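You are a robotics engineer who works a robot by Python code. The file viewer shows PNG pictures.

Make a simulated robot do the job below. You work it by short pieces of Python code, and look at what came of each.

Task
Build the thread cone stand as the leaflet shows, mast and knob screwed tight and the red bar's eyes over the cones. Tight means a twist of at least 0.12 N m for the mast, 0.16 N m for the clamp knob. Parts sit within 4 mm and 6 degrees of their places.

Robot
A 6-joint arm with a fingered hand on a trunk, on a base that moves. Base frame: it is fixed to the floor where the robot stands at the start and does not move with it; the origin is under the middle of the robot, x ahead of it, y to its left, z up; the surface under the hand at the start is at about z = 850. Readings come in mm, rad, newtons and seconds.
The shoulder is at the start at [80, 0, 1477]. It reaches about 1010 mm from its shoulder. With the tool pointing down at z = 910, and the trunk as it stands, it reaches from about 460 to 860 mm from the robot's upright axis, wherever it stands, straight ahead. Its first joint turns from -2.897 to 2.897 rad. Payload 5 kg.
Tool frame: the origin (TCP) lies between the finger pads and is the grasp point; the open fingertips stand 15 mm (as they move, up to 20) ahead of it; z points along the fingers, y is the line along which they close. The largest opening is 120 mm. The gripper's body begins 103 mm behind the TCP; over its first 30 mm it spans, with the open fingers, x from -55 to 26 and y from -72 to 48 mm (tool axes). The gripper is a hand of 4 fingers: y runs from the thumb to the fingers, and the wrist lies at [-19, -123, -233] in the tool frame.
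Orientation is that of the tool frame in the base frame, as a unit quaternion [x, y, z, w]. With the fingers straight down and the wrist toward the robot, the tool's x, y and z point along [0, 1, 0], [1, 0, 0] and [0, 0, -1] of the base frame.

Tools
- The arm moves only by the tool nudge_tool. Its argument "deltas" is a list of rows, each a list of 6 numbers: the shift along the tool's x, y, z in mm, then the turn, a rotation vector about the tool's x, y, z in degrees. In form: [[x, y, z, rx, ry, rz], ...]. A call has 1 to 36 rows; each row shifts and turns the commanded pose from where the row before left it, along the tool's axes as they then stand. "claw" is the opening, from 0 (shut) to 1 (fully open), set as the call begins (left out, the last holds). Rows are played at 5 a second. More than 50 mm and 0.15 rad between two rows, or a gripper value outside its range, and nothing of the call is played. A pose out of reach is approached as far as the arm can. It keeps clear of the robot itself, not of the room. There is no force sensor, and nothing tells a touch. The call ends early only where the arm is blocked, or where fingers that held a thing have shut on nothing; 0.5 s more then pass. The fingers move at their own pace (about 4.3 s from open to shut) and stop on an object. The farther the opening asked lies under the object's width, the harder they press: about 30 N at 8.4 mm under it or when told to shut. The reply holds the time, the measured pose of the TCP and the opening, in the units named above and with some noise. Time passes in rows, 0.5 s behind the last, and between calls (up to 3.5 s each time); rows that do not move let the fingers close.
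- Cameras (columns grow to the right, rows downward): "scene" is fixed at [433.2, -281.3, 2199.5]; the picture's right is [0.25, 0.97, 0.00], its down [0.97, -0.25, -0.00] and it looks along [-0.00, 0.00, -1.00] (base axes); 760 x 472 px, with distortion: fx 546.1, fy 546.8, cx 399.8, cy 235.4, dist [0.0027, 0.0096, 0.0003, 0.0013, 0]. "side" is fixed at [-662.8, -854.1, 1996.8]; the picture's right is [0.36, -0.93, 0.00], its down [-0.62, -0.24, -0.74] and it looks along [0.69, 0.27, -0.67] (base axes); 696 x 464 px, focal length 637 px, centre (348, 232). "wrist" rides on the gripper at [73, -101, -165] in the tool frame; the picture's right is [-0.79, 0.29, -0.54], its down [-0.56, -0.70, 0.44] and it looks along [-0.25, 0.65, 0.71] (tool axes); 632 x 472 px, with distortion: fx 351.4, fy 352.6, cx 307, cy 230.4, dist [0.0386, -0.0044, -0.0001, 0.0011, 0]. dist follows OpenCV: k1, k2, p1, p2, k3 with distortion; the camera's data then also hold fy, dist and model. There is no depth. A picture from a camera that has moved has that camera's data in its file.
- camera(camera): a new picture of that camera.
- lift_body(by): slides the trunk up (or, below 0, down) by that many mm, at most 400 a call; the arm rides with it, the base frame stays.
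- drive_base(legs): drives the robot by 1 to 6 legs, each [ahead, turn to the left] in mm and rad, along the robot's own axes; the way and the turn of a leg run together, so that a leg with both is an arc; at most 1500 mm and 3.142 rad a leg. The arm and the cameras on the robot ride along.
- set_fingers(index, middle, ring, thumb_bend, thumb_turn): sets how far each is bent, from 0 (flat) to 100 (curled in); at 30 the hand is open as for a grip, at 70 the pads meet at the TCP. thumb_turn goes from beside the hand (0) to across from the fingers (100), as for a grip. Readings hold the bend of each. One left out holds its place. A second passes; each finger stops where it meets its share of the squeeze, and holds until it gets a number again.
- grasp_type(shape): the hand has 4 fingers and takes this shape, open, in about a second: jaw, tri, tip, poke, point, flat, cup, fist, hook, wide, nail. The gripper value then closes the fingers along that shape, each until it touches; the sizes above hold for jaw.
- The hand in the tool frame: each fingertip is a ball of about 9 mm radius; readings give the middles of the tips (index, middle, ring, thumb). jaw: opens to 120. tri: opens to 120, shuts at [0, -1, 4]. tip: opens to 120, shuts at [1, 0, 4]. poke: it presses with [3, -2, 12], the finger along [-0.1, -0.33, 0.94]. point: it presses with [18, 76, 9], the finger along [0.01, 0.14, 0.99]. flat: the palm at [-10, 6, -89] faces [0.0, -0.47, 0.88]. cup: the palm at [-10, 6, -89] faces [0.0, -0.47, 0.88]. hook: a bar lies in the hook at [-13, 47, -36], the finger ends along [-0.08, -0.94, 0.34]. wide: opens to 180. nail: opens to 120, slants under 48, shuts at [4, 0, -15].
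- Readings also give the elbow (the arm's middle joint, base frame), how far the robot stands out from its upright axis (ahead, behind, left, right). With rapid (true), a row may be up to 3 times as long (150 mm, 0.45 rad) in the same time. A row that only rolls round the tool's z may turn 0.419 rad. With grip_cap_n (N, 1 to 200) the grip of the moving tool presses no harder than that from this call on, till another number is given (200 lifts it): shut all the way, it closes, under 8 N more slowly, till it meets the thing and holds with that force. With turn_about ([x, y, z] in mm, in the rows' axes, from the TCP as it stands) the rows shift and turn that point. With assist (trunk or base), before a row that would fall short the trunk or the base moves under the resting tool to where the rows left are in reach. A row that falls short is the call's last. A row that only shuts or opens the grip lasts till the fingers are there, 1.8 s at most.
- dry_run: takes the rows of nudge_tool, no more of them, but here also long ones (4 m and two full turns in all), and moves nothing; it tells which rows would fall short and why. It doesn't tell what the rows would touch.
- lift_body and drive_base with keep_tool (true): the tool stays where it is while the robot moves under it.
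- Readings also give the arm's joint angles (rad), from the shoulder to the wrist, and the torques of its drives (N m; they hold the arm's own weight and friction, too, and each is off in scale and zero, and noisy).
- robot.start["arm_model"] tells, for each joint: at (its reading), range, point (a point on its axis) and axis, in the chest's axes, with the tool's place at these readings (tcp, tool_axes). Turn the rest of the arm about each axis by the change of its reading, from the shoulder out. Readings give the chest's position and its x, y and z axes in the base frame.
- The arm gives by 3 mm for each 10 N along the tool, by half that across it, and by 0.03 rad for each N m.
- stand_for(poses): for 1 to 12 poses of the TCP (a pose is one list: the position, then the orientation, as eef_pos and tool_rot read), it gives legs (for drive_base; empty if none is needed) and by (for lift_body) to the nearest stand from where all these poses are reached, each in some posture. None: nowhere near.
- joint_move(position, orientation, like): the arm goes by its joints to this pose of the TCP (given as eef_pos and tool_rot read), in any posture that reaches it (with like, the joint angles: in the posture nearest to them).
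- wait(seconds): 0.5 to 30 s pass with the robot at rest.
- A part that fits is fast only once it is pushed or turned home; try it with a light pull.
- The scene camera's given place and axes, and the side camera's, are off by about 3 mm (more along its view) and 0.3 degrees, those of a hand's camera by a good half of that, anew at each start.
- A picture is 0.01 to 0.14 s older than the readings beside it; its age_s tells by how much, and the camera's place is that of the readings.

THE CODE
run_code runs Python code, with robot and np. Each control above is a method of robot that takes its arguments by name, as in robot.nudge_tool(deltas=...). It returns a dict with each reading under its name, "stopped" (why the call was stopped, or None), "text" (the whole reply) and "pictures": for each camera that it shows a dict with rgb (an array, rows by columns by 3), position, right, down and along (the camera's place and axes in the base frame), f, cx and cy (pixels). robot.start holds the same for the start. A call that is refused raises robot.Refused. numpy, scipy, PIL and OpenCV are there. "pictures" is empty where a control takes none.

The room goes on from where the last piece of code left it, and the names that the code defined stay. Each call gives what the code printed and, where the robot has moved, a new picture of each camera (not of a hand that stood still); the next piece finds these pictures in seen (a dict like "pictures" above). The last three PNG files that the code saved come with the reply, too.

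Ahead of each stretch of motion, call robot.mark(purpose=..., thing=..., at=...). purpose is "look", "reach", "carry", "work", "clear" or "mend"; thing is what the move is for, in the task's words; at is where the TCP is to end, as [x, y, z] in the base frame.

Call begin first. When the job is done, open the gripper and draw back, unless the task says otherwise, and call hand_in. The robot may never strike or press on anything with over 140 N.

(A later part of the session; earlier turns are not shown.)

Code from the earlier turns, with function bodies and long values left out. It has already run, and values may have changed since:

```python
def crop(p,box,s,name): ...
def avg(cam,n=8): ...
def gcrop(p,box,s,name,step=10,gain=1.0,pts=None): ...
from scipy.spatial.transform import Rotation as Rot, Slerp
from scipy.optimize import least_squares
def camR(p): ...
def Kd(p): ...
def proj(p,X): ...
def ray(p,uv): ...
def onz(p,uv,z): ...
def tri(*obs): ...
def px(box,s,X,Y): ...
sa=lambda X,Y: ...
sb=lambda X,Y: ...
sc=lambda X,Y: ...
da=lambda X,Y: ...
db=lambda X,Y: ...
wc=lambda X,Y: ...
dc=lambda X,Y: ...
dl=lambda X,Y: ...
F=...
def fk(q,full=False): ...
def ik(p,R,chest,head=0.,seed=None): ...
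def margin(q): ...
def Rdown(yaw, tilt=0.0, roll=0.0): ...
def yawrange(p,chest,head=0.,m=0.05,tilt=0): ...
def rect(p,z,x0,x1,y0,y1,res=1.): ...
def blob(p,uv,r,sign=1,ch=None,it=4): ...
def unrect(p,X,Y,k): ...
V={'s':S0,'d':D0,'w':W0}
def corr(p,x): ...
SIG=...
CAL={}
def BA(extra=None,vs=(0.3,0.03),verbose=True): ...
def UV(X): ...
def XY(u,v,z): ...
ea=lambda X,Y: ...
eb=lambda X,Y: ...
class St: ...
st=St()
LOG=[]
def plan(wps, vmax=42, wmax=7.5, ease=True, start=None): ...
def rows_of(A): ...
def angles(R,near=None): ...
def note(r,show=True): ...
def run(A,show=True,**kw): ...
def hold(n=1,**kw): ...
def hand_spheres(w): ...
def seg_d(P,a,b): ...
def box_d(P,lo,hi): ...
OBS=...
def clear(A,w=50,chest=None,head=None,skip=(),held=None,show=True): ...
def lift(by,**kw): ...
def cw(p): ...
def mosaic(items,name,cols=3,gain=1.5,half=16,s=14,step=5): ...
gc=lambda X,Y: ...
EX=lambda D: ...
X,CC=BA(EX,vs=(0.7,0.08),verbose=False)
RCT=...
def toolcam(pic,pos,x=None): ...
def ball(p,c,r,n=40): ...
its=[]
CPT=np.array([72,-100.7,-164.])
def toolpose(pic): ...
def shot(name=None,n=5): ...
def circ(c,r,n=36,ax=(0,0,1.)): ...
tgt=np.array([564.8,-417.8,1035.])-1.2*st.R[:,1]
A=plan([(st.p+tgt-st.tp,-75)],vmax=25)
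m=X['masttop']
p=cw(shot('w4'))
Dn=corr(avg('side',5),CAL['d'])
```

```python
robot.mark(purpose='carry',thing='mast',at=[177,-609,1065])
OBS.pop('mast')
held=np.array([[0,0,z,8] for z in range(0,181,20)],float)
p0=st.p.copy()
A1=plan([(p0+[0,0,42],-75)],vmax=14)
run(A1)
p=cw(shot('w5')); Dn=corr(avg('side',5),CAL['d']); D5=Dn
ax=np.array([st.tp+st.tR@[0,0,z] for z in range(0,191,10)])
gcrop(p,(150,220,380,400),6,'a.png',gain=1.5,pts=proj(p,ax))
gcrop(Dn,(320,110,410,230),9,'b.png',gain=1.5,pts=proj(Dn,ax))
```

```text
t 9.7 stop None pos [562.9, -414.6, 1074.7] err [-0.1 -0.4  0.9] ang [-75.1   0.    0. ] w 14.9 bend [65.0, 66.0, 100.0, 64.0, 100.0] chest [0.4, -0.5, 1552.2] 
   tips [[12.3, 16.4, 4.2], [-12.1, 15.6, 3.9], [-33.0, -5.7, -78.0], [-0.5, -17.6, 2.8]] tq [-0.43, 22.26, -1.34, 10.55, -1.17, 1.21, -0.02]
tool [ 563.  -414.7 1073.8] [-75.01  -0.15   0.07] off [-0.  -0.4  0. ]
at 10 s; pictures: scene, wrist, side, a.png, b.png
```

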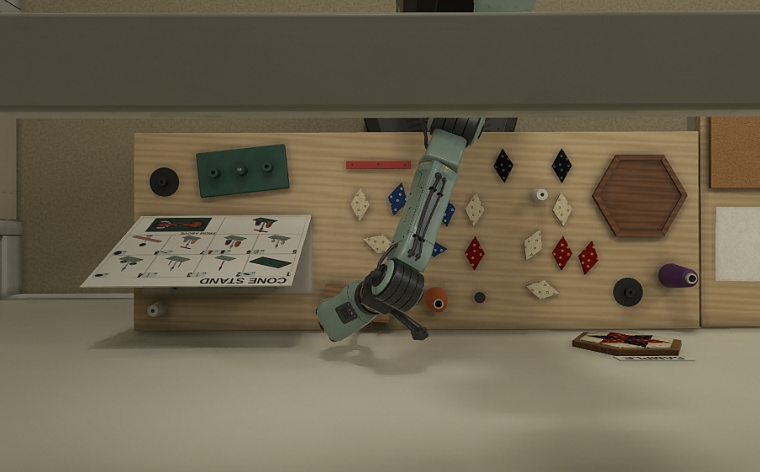

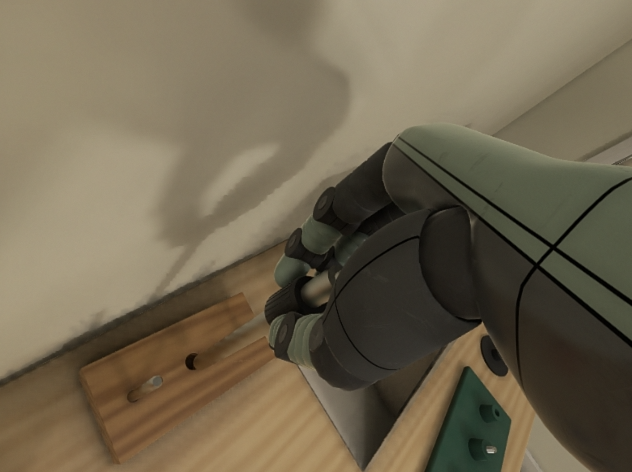

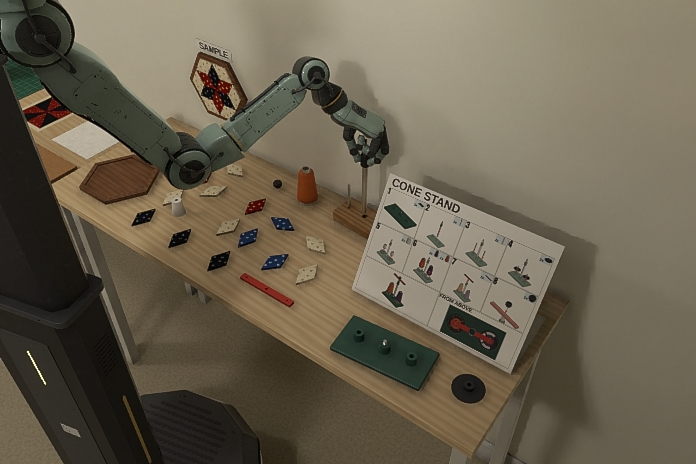

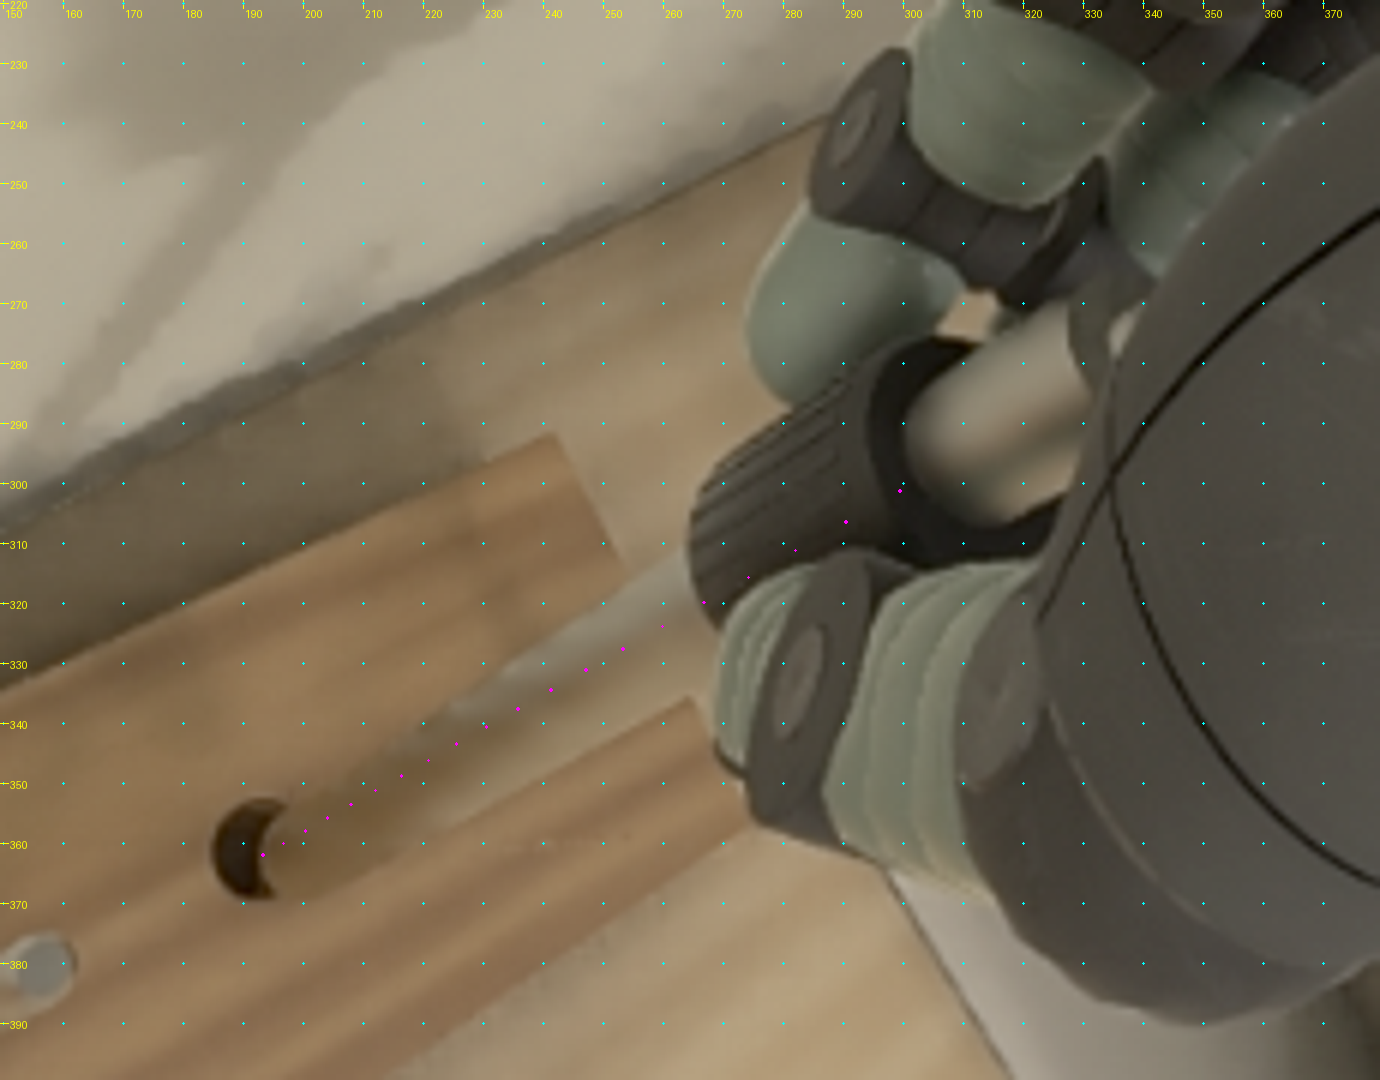

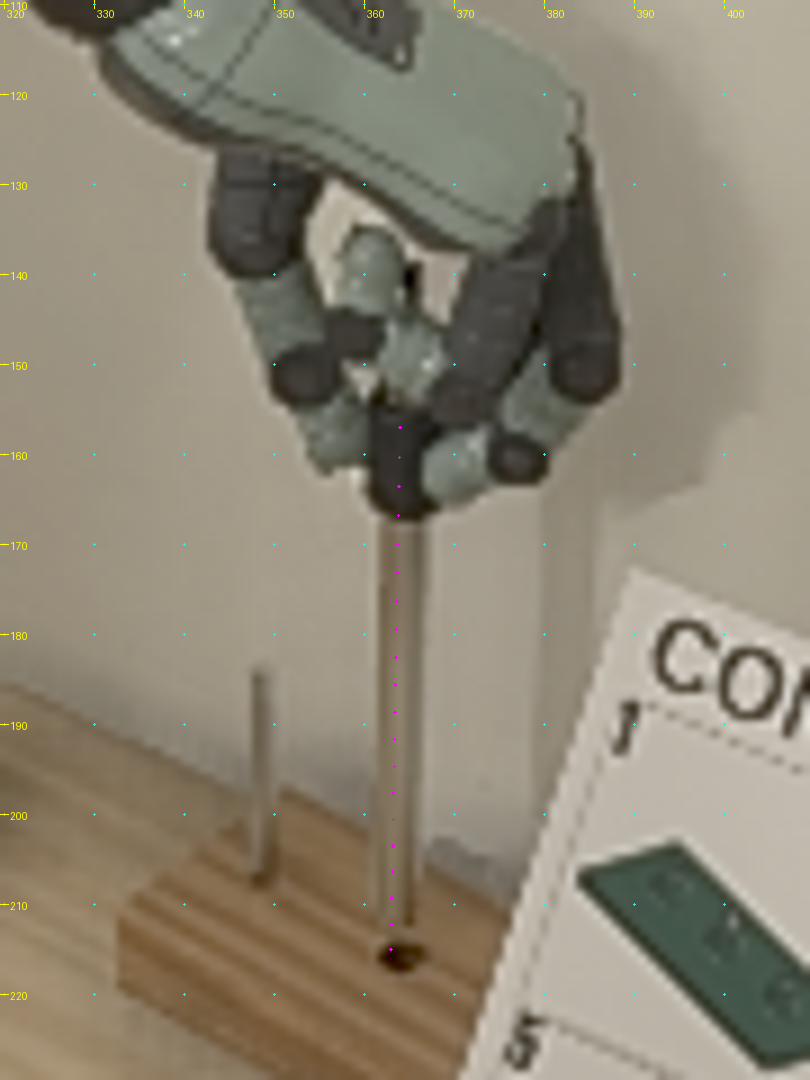

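```python
A=plan([(XY(520,-255,1095),-62),(XY(385,-370,1105),-35),([177.3,-609,1105],10)])
o=clear(A,w=20,held=held)
print(robot.dry_run(deltas=rows_of(A))['text'])
if o['jm'][0]>0.03 and o['leaf'][0]>20:
    run(A)
    p=cw(shot('w6')); Dn=corr(avg('side',6),CAL['d']); D6=Dn
    ax=np.array([st.tp+st.tR@[0,0,z] for z in range(7,181,10)])
    pts=np.vstack([ax]+[X[k] for k in ('stud','sockL','sockR','c1','c2','c3','c4')])
    gcrop(p,(70,240,340,472),5,'a.png',gain=1.5,pts=proj(p,pts))
    gcrop(Dn,(330,210,450,370),7,'b.png',gain=1.5,pts=proj(Dn,pts))
```

```text
16 rows {'jm': (0.1, 14, 4), 'wall': (44.56, 0, 7), 'table': (37.36, 0, 29), 'leaf': (52.44, 1, 6), 'pinL': (43.22, 0, 26), 'pinR': (51.67, 0, 26)}
every row is in reach
fingertips at the last pose, as now bent (base frame): [[191.0, -595.0, 1100.0], [194.0, -619.0, 1101.0], [177.0, -643.0, 1183.0], [160.0, -613.0, 1102.0]]
t 13.4 stop None pos [176.8, -609.6, 1105.8] err [-0.5 -0.6  0.8] ang [10.1  0.2 -0.1] w 14.7 bend [66.0, 66.0, 100.0, 64.0, 100.0] chest [0.2, -0.6, 1552.2] 
   tips [[12.5, 14.5, 4.8], [-12.1, 15.6, 3.9], [-34.8, -5.2, -77.5], [-0.5, -17.6, 2.8]] tq [-0.34, 27.02, -0.84, 10.47, 0.82, 0.05, 0.01]
tool [ 177.4 -610.1 1106.3] [10.33  0.02 -0.18] off [ 0.1 -1.1  1.3]
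at 13 s; pictures: scene, wrist, side, a.png, b.png
```

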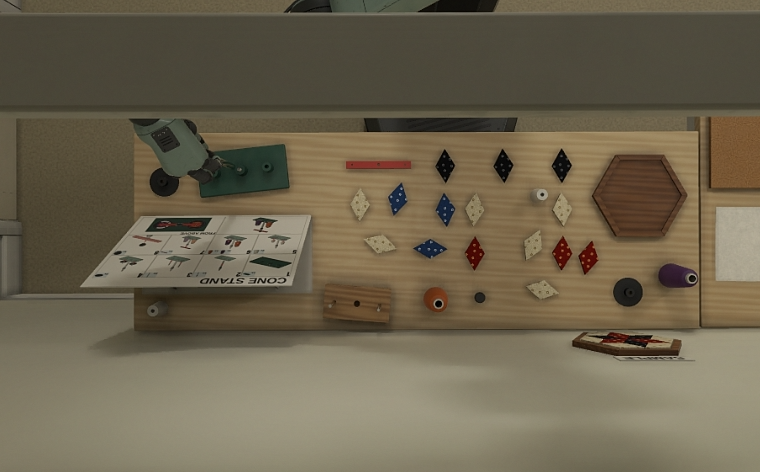

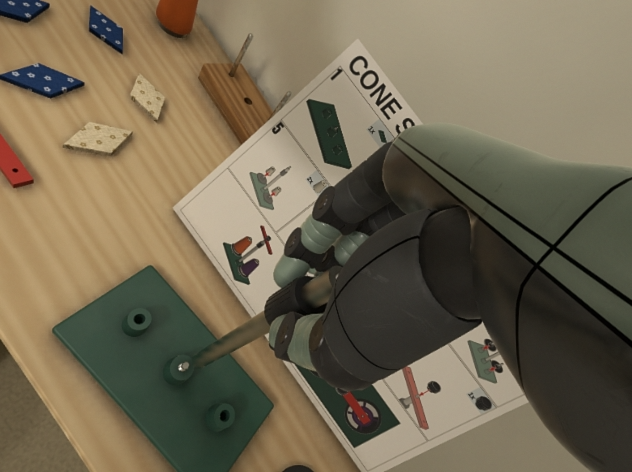

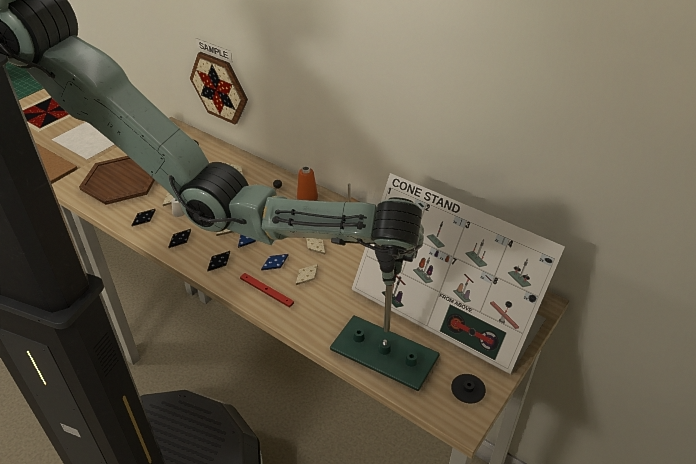

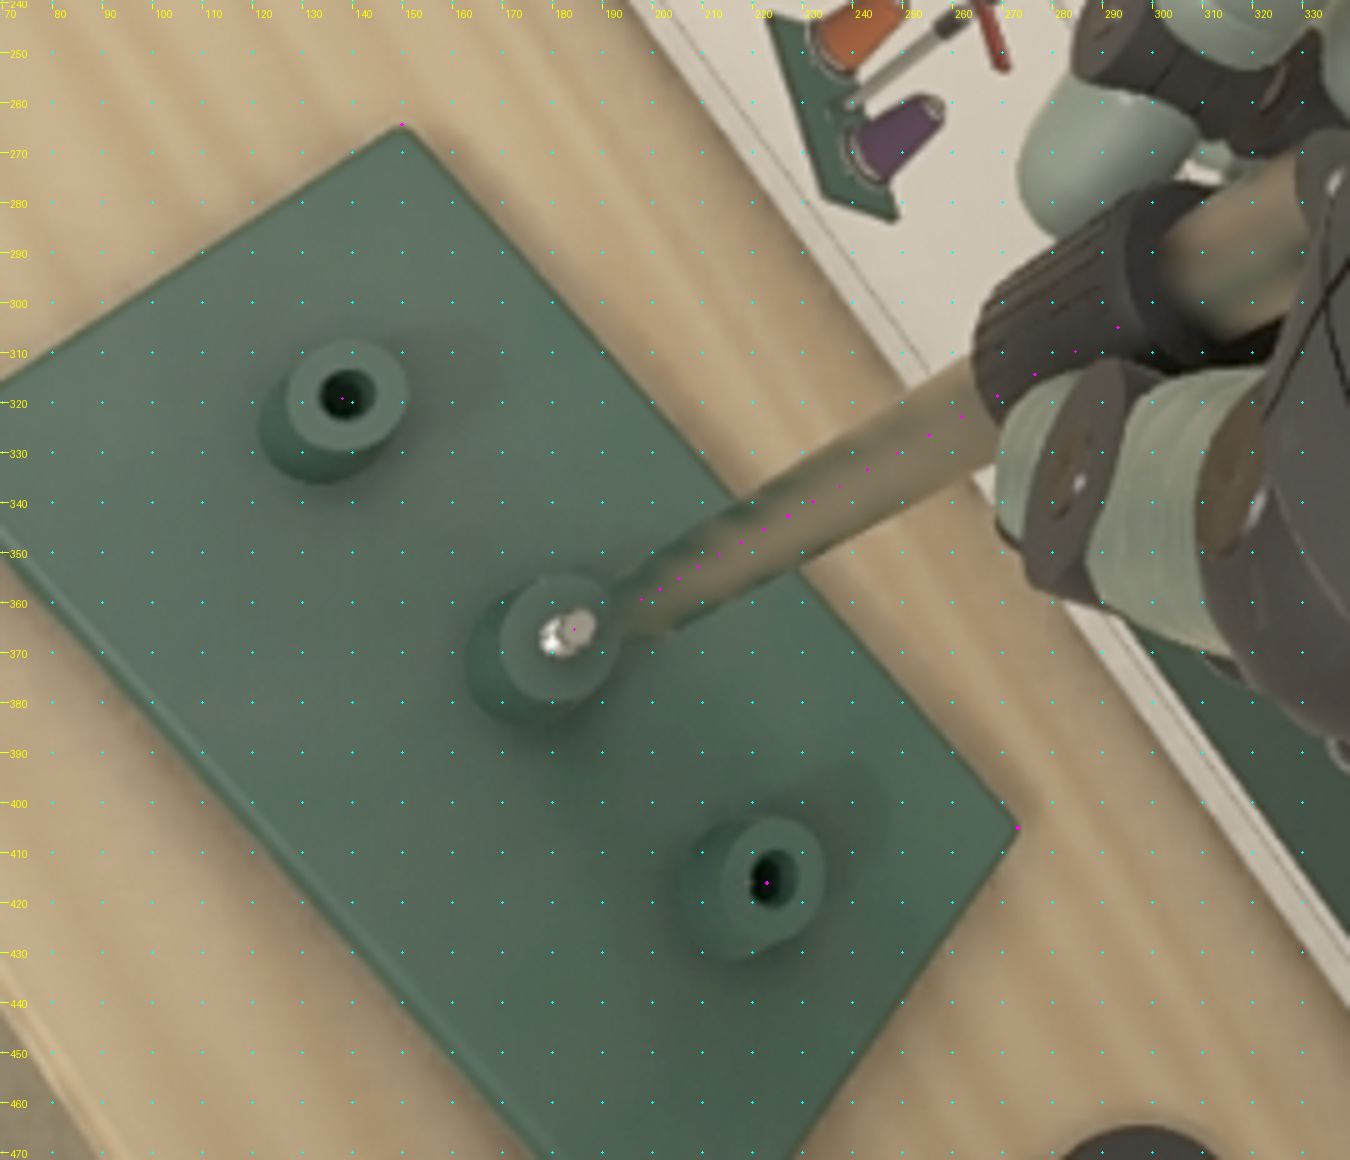

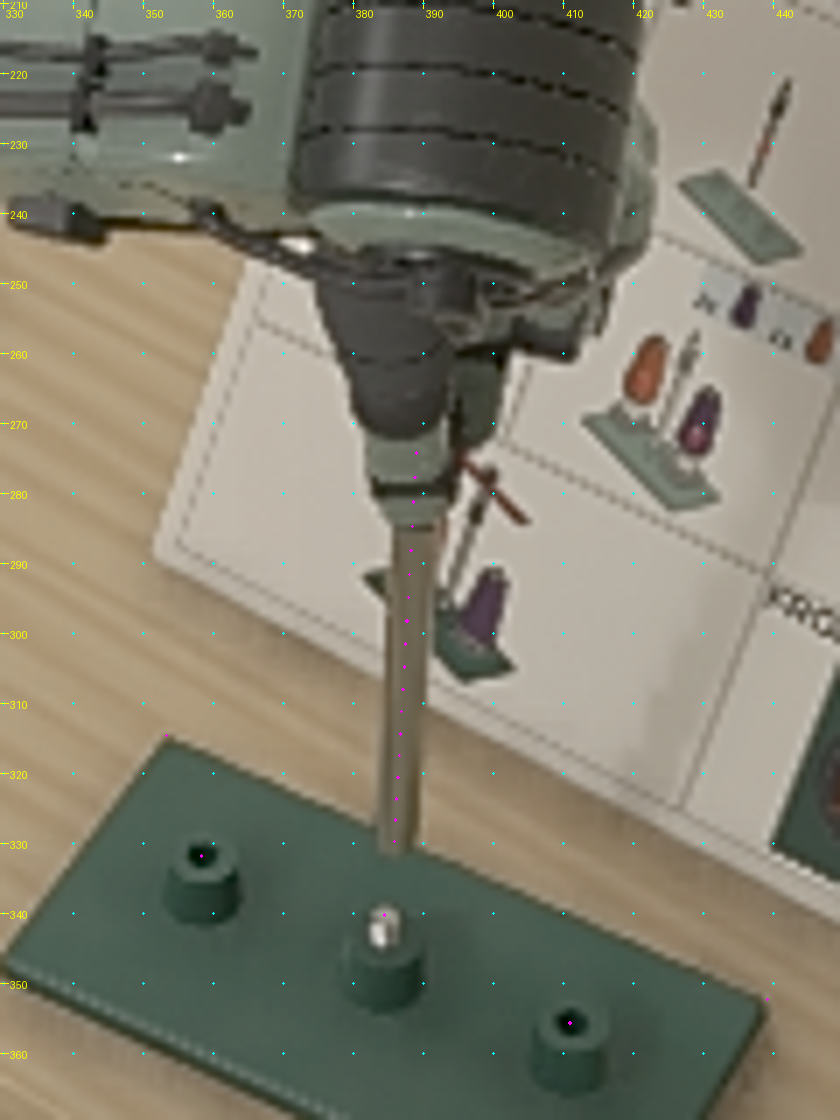

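```python
ga=lambda X,Y:px((70,240),5,X,Y)
F['sockL']['w6']=ga(347,394); F['sockR']['w6']=ga(773,878); F['stud']['w6']=ga(579,627)
F['boss']={'w6':ga(561,637)}
S6=avg('scene',8)
p=cw(V['w6'])
its=[]
for vn,ks in (('w3',('sockR','stud','pinL')),('w5',('sockR','stud','pinL')),('w6',('bareye','pinL','pinR'))):
    p=cw(V[vn]); its+=[(p,proj(p,X[k])) for k in ks]
mosaic(its,'a.png')
p=corr(S6,CAL['s'])
mosaic([(p,proj(p,X[k]),None,12) for k in ('pinL','pinR','stud')]+[(D6,proj(D6,[422,78,890]),None,14),(D5,proj(D5,[422,78,890]),None,14),(p,proj(p,[422,78,890]),None,14)],'b.png')
gcrop(V['w6'],(200,80,530,460),3.6,'c.png',gain=1.4,step=1000)
```

```text
at 13 s; pictures: a.png, b.png, c.png
```

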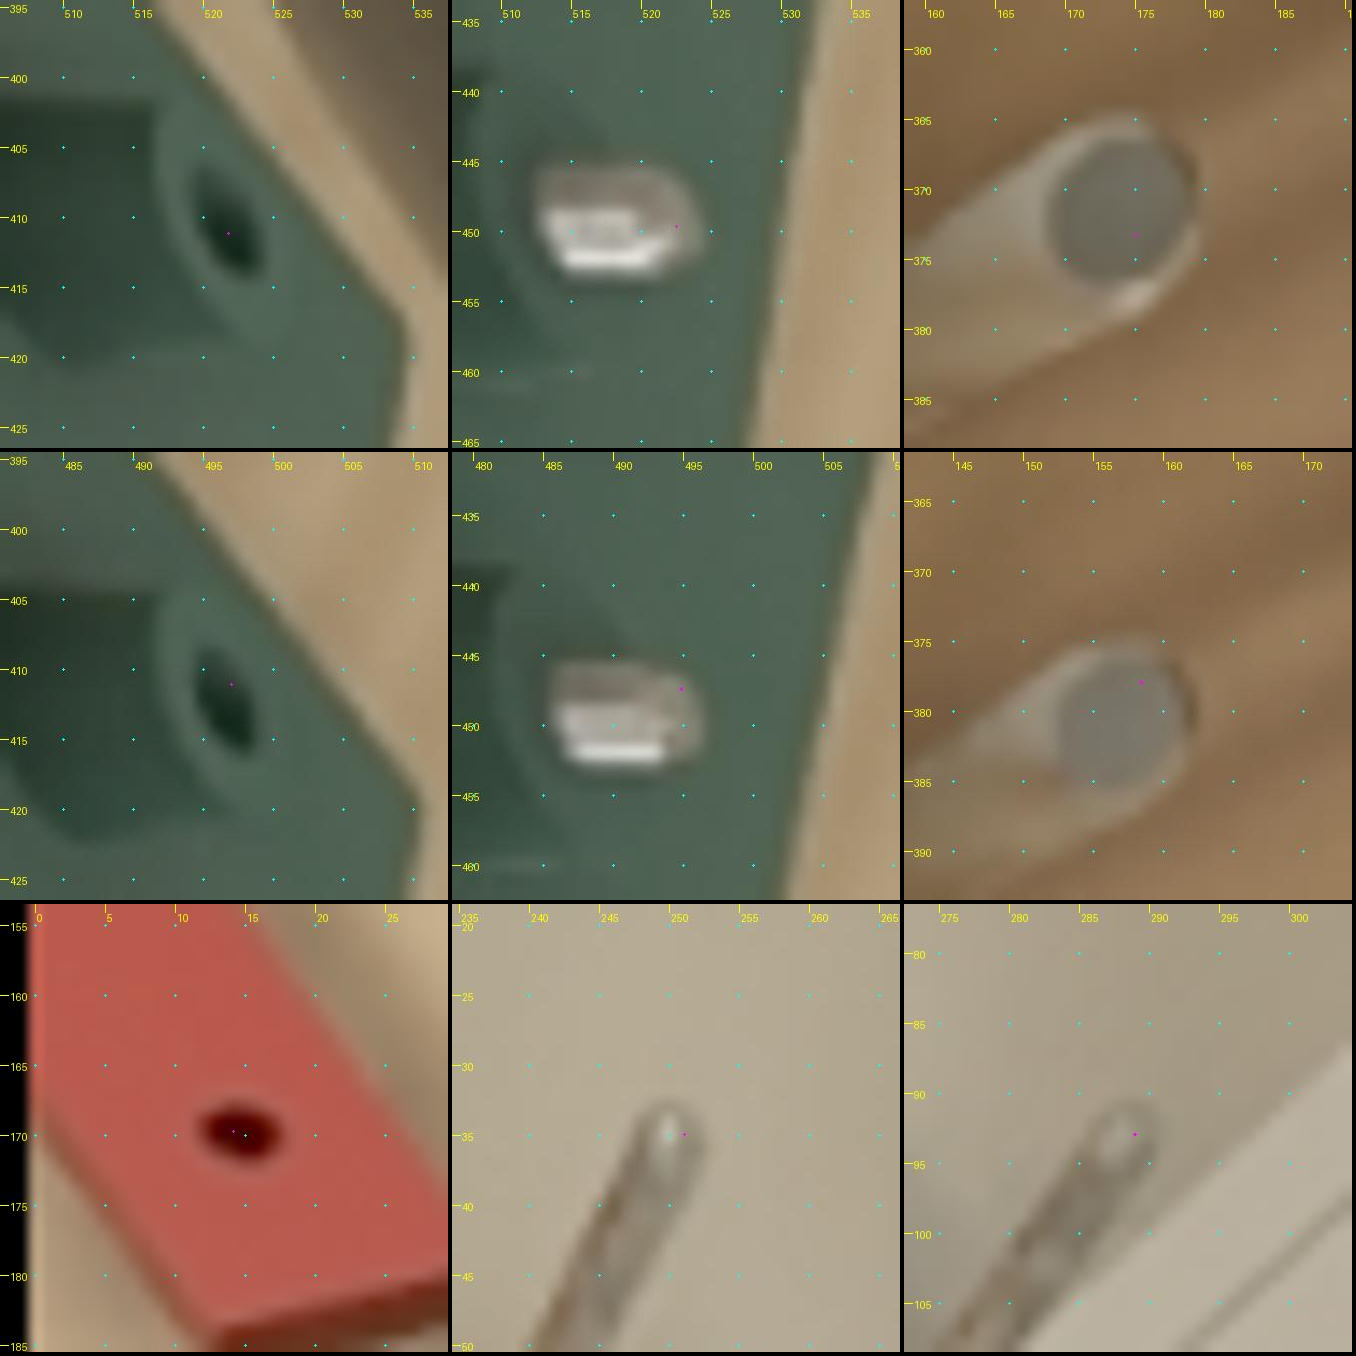

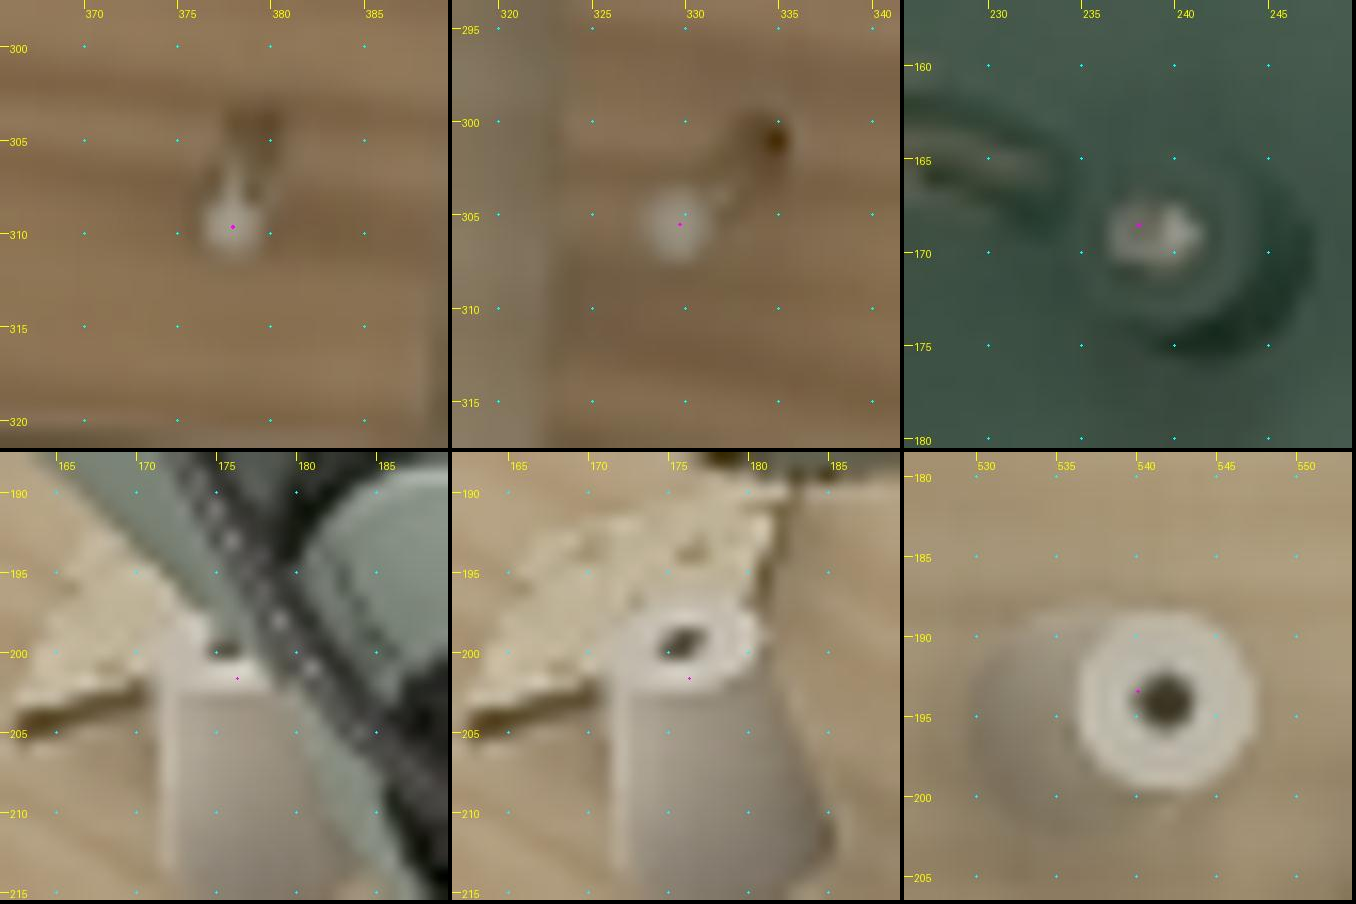

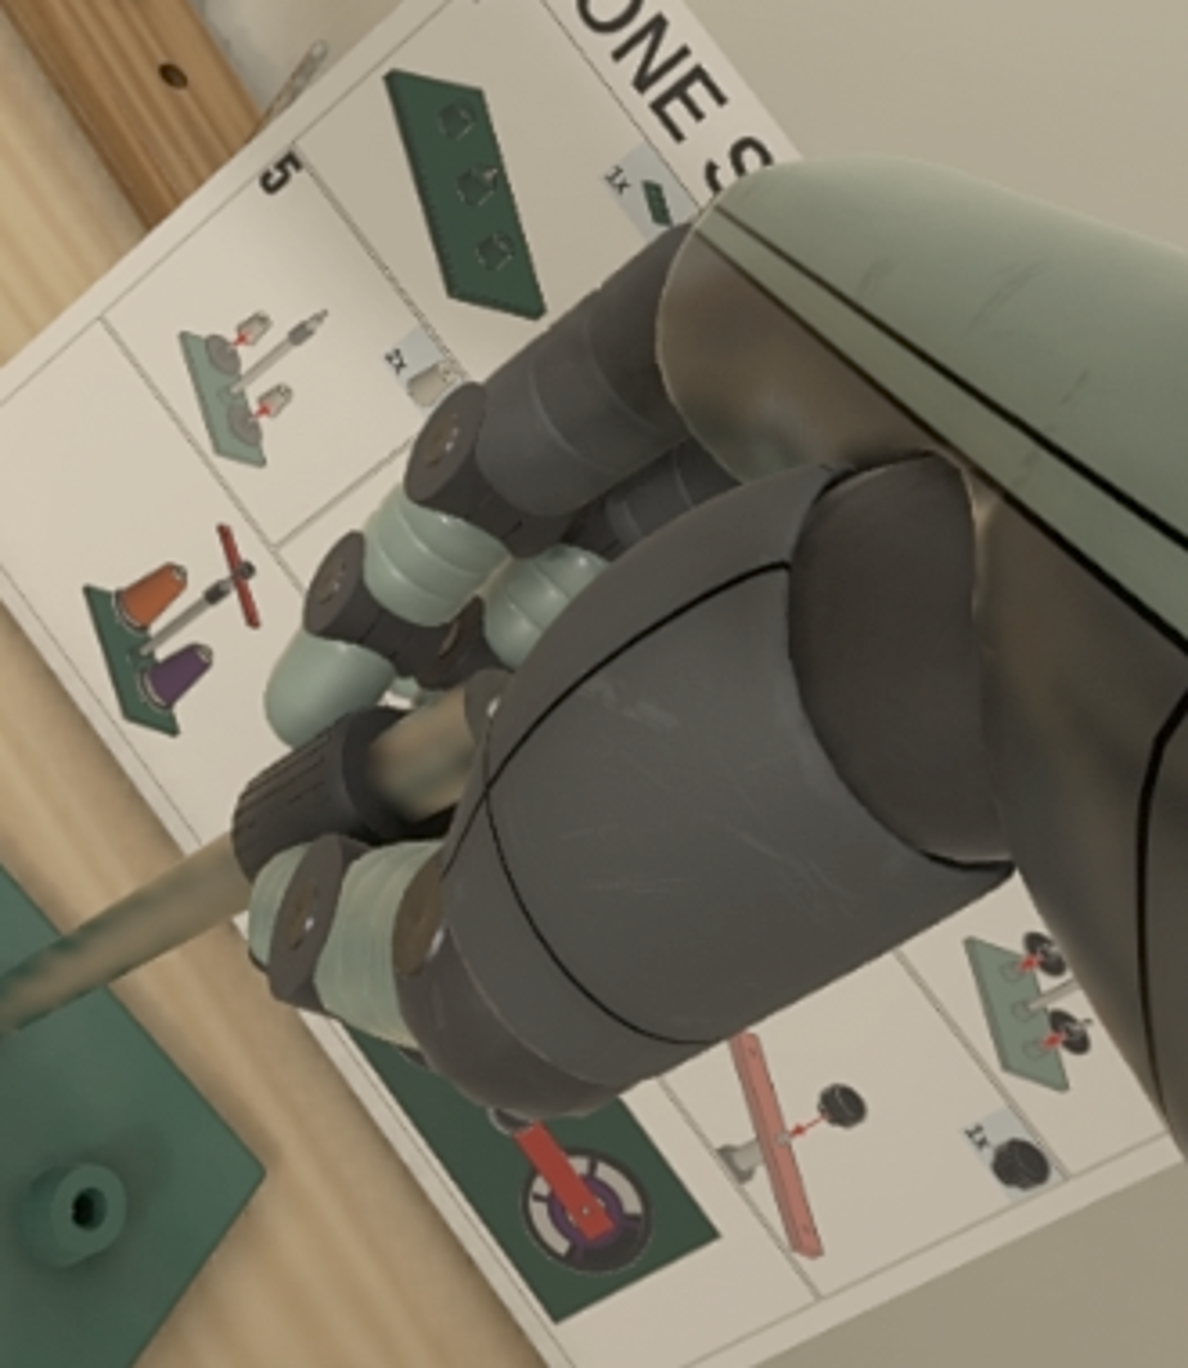

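```python
F['sockR'].update(w3=(521.6,410.4),w5=(496.5,412.4)); F['stud'].update(w3=(522.5,449.3),w5=(494.6,449.4)); F['stud']['s']=(238,169)
F['pinL'].update(w3=(173.6,371.7),w5=(156.7,380.9),w6=(250.2,33.9)); F['pinR']['w6']=(288.8,92); F['bareye']['w6']=(14.7,169.8)
F['pinR']['s']=(329.6,305.7)
F['hold2']=dict(s=(541.9,194.05),d=(175.8,199.4))
for k in ('blk1','blk2'): F.pop(k)
SIG['pinL']=.4; SIG['pinR']=.4; SIG['stud']=.4
X,CC=BA(EX,vs=(1.0,0.13)); Sc,Dc=CC['s'],CC['d']
def withimg(c,pic): q=dict(c); q['rgb']=pic['rgb']; return q
p=CC['w6']; s6=withimg(Sc,S6); d6=withimg(Dc,D6)
def rod(p,a,b,r,n=14):
    a=np.array(a,float);b=np.array(b,float); ax=(b-a)/np.linalg.norm(b-a); s=np.cross(ax,a-p['position']); s/=np.linalg.norm(s); t=np.linspace(0,1,n)[:,None]
    return proj(p,np.vstack([circ(a,r,24,ax),circ(b,r,24,ax),a+t*(b-a)+r*s,a+t*(b-a)-r*s]))
sx,sy,_=X['stud']
mosaic([(c,proj(c,[sx,sy,925]),np.vstack([rod(c,[sx,sy,929],[sx,sy,1080],7,40),proj(c,circ(X['stud'],3,12))]),h) for c,h in ((p,24),(s6,14),(d6,14))],'a.png',gain=1.8)
```

```text
{'s': array([ 0.845,  0.425, -5.45 , -0.178,  0.165,  0.191]), 'd': array([ 0.156, -0.667, -0.836, -0.213, -0.037, -0.077]), 'w': array([ 1.142,  2.048,  2.588,  0.043,  0.061, -0.03 ])} sd w [1.262 1.226 1.589 0.113 0.104 0.114]
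w [ 0.816 -0.206 -0.399 -0.005  0.028  0.029]
w1 [-0.297  0.025  0.755  0.027  0.055 -0.068]
w2 [-0.414  0.575 -0.372  0.005 -0.072 -0.057]
w3 [ 0.325  1.111  0.182 -0.015 -0.047 -0.041]
w4 [ 0. -0.  0. -0. -0. -0.]
w5 [ 0.082 -0.993  0.221  0.093  0.04  -0.016]
w6 [-0.086  0.154  0.018 -0.077  0.03   0.153]
sockL [ 188.  -544.6  882.3] [1.2 1.  2.3] {'s': (-0.0, 0.1), 'd': (-0.1, -0.1), 'w6': (0.0, 0.1)}
sockR [ 168.5 -673.3  882.2] [1.3 1.1 2.2] {'s': (-0.1, -0.0), 'd': (-0.0, -0.0), 'w2': (-0.1, -0.1), 'w6': (-0.0, -0.0), 'w3': (-0.0, 0.0), 'w5': (0.0, 0.1)}
stud [ 178.3 -609.   893.2] [1.2 1.  2.2] {'s': (0.0, -0.6), 'd': (0.0, -0.0), 'w2': (0.0, 0.1), 'w6': (-0.1, -0.1), 'w3': (-0.0, -0.2), 'w5': (0.0, -0.2)}
c1 [ 142.1 -493.1  860.2] [1.8 1.6 2.6] {'s': (-0.3, 0.2), 'd': (-0.4, -0.0)}
c2 [ 248.1 -509.5  860.2] [1.8 1.5 2.6] {'s': (-0.1, 0.1), 'd': (-0.1, 0.1)}
c3 [ 216.2 -724.7  860.2] [1.8 1.6 2.6] {'s': (0.1, -0.2), 'd': (0.2, -0.2)}
c4 [ 109.3 -708.4  860.2] [1.9 1.6 2.6] {'s': (0.2, 0.0), 'd': (0.1, 0.1)}
disc1 [ 154.3 -805.3  866.7] [1.4 1.3 2.4] {'s': (0.1, -0.0), 'd': (0.1, 0.0), 'w2': (0.0, 0.0)}
orange [ 605.  -230.5  963. ] [1.3 1.1 2.3] {'s': (0.0, -0.1), 'd': (0.1, -0.0), 'w': (0.1, 0.2), 'w1': (-0.2, -0.2)}
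knob [ 630.3 -124.3  865.1] [1.8 1.6 3.3] {'s': (0.2, 0.2), 'd': (-0.1, -0.1), 'w': (0.2, -0.2), 'w1': (-0.2, 0.5)}
pinL [ 583.5 -366.4  962.6] [0.9 0.9 2.3] {'s': (0.0, 0.2), 'd': (0.3, 0.1), 'w': (-0.0, -0.3), 'w2': (-0.0, 0.1), 'w1': (-0.1, 0.3), 'w3': (0.1, 0.1), 'w5': (-0.0, -0.1), 'w6': (0.3, 0.1)}
pinR [ 546.5 -470.1  962.6] [1.  1.  2.3] {'s': (0.2, -0.1), 'w': (0.1, -0.0), 'w6': (0.0, -0.0)}
masttop [ 565.5 -417.8 1086. ] [1.1 1.3 2.4] {'d': (0.0, -0.0), 'w2': (-0.0, 0.0)}
barmid [ 249.9 -281.1  858.1] [1.3 1.2 2.2] {'s': (-0.0, 0.0), 'd': (-0.0, -0.0)}
bareye [ 233.6 -344.4  858.1] [1.2 1.1 2.2] {'s': (0.0, 0.1), 'd': (0.1, 0.0), 'w6': (-0.0, -0.0)}
leafTL [ 474.2 -510.7 1115.4] [2.1 1.7 2.9] {'s': (-0.1, -0.1), 'd': (-0.0, -0.2)}
leafBL [ 327.2 -474.5  855.2] [2.3 2.  3. ] {'s': (-0.1, -0.1), 'd': (0.0, -0.1)}
leafBR [ 222.1 -880.8  855.2] [2.4 2.1 3. ] {'s': (0.0, 0.2), 'd': (-0.1, 0.2)}
leafTR [ 368.4 -918.4 1115.4] [2.2 2.  2.9] {'s': (-0.1, 0.2), 'd': (-0.2, 0.2)}
f1 [ 493.5 -186.2  858.1] [1.2 1.2 2.3] {'s': (-0.0, 0.1), 'w': (-0.1, 0.0), 'w1': (0.0, -0.0)}
f2 [ 489.5 -200.2  858.1] [1.2 1.2 2.3] {'s': (0.0, 0.0), 'd': (-0.1, 0.1), 'w': (-0.0, -0.0), 'w1': (0.0, 0.0)}
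f3 [ 483.2 -214.7  858. ] [1.1 1.2 2.3] {'s': (-0.1, 0.1), 'd': (-0.2, -0.1), 'w': (-0.0, -0.0), 'w1': (0.0, 0.0)}
f4 [ 476.8 -237.4  858.1] [1.1 1.1 2.3] {'s': (-0.1, 0.1), 'd': (0.1, 0.0), 'w': (-0.1, 0.0), 'w1': (0.0, -0.0)}
f5 [ 467.7 -205.1  858.1] [1.1 1.2 2.3] {'s': (0.1, -0.1), 'd': (-0.0, 0.0), 'w': (0.0, 0.0), 'w1': (0.0, -0.0)}
r1 [ 531.9 -115.6  858.1] [1.3 1.4 2.3] {'s': (-0.0, -0.1), 'd': (0.0, -0.0), 'w': (-0.0, -0.0), 'w1': (0.0, -0.0)}
r2 [ 516.6 -106.9  858.1] [1.4 1.5 2.3] {'s': (0.1, -0.0), 'd': (0.1, 0.1)}
r3 [ 502.3 -104.3  858.1] [1.4 1.5 2.3] {'s': (-0.1, 0.0), 'd': (-0.1, -0.0)}
g1 [ 425.9 -157.7  858. ] [1.3 1.4 2.3] {'s': (0.0, -0.1), 'd': (0.1, -0.1)}
g2 [ 373.2 -146.5  858.1] [1.3 1.4 2.3] {'s': (-0.0, -0.0), 'd': (-0.0, -0.0)}
purple [697.4 340.1 963. ] [2.2 2.6 2.3] {'s': (0.0, -0.0), 'd': (0.1, 0.0)}
disc2 [712.5 233.5 866.7] [2.1 2.4 2.4] {'s': (-0.1, 0.1), 'd': (-0.2, 0.1)}
blk3 [ 576.1 -507.1  880.9] [1.3 2.8 6.1] {'w2': (0.0, 0.0), 's': (-0.0, 0.0)}
hold2 [425.5  79.8 895.6] [1.6 1.9 2.4] {'s': (-0.0, 0.0), 'd': (-0.0, -0.0)}
at 13 s; pictures: a.png
```

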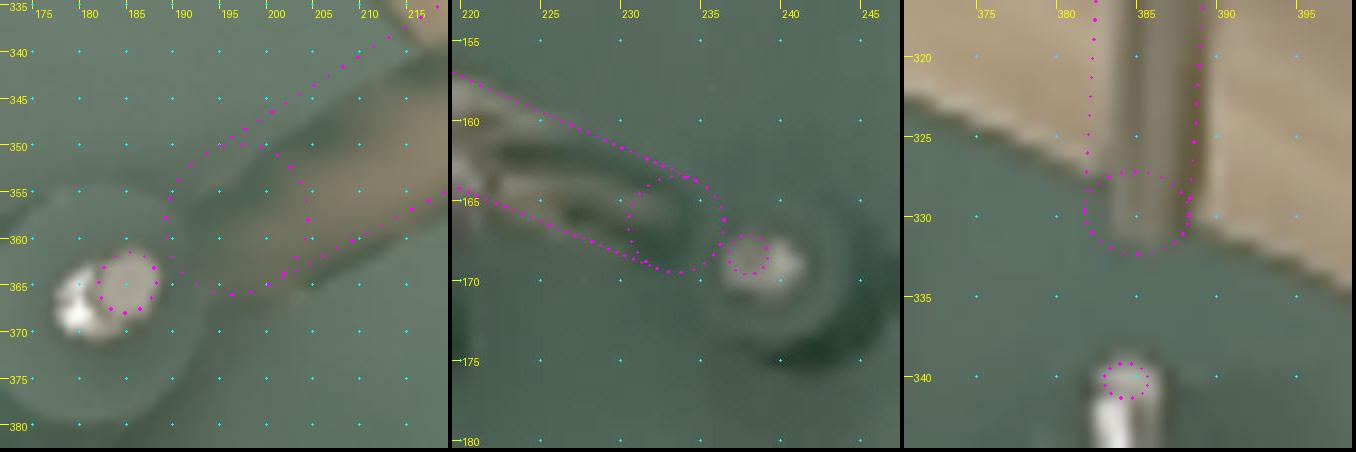

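```python
B,er=tri((p,(197.5,360.3)),(s6,(232.7,166.5)),(d6,(385.5,329.5))); print(B,er,B-X['stud'])
d=np.r_[(X['stud']-B)[:2],X['stud'][2]+4-B[2]]; print(d)
run(plan([(st.p+d,18)],vmax=14))
def fixed(cam,n=6): return withimg(Sc if cam=='scene' else Dc,avg(cam,n))
def register(pic,obs,vs=(1.0,0.13)):
    p0=cw(pic); Xs=np.array([X[k] if isinstance(k,str) else k for k,_ in obs]); uv=np.array([u for _,u in obs])
    s=least_squares(lambda x:np.r_[x/np.repeat(vs,3),((proj(corr(p0,x),Xs)-uv)/0.2).ravel()],np.zeros(6))
    c=corr(p0,s.x); print('reg',s.x,(proj(c,Xs)-uv).round(1).tolist()); return c
pic=shot('w7'); p=cw(pic)
obs=[(k,blob(p,proj(p,X[k]),9,-1,1)) for k in ('sockL','sockR')]
p=register(pic,obs); s7=fixed('scene'); d7=fixed('side')
mosaic([(c,proj(c,[sx,sy,905]),np.vstack([rod(c,[sx,sy,897.2],[sx,sy,1080],6.5,40),proj(c,circ([sx,sy,882],12,24))]),h) for c,h in ((p,24),(s7,14),(d7,14))]+[(p,u,proj(p,np.vstack([circ(X[k],5,16),circ(X[k],11,24)]))) for k,u in obs],'a.png',gain=1.8)
```

```text
[ 177.547 -610.369  930.611] [array([ 0.61, -1.01]), array([-0.03, -0.23]), array([0.04, 0.27])] [-0.797 -1.352 37.388]
[  0.797   1.352 -33.388]
t 14.4 stop None pos [179.5, -608.1, 1071.7] err [ 1.4 -0.5  0.1] ang [18.  -0.   0.2] w 14.7 bend [66.0, 66.0, 100.0, 64.0, 100.0] chest [0.2, -0.9, 1552.2] 
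   tips [[12.5, 14.5, 4.8], [-12.1, 15.6, 3.9], [-34.8, -5.2, -77.5], [-0.5, -17.6, 2.8]] tq [-0.51, 28.25, -0.9, 10.34, 0.84, -0.4, -0.08]
tool [ 177.3 -610.3 1071.6] [17.78 -0.03  0.15] off [-0.8 -2.6 -0.1]
reg [ 0.456 -0.614 -0.029  0.087  0.018 -0.077] [[-0.1, -0.0], [0.1, -0.0]]
at 14 s; pictures: scene, wrist, side, a.png
```

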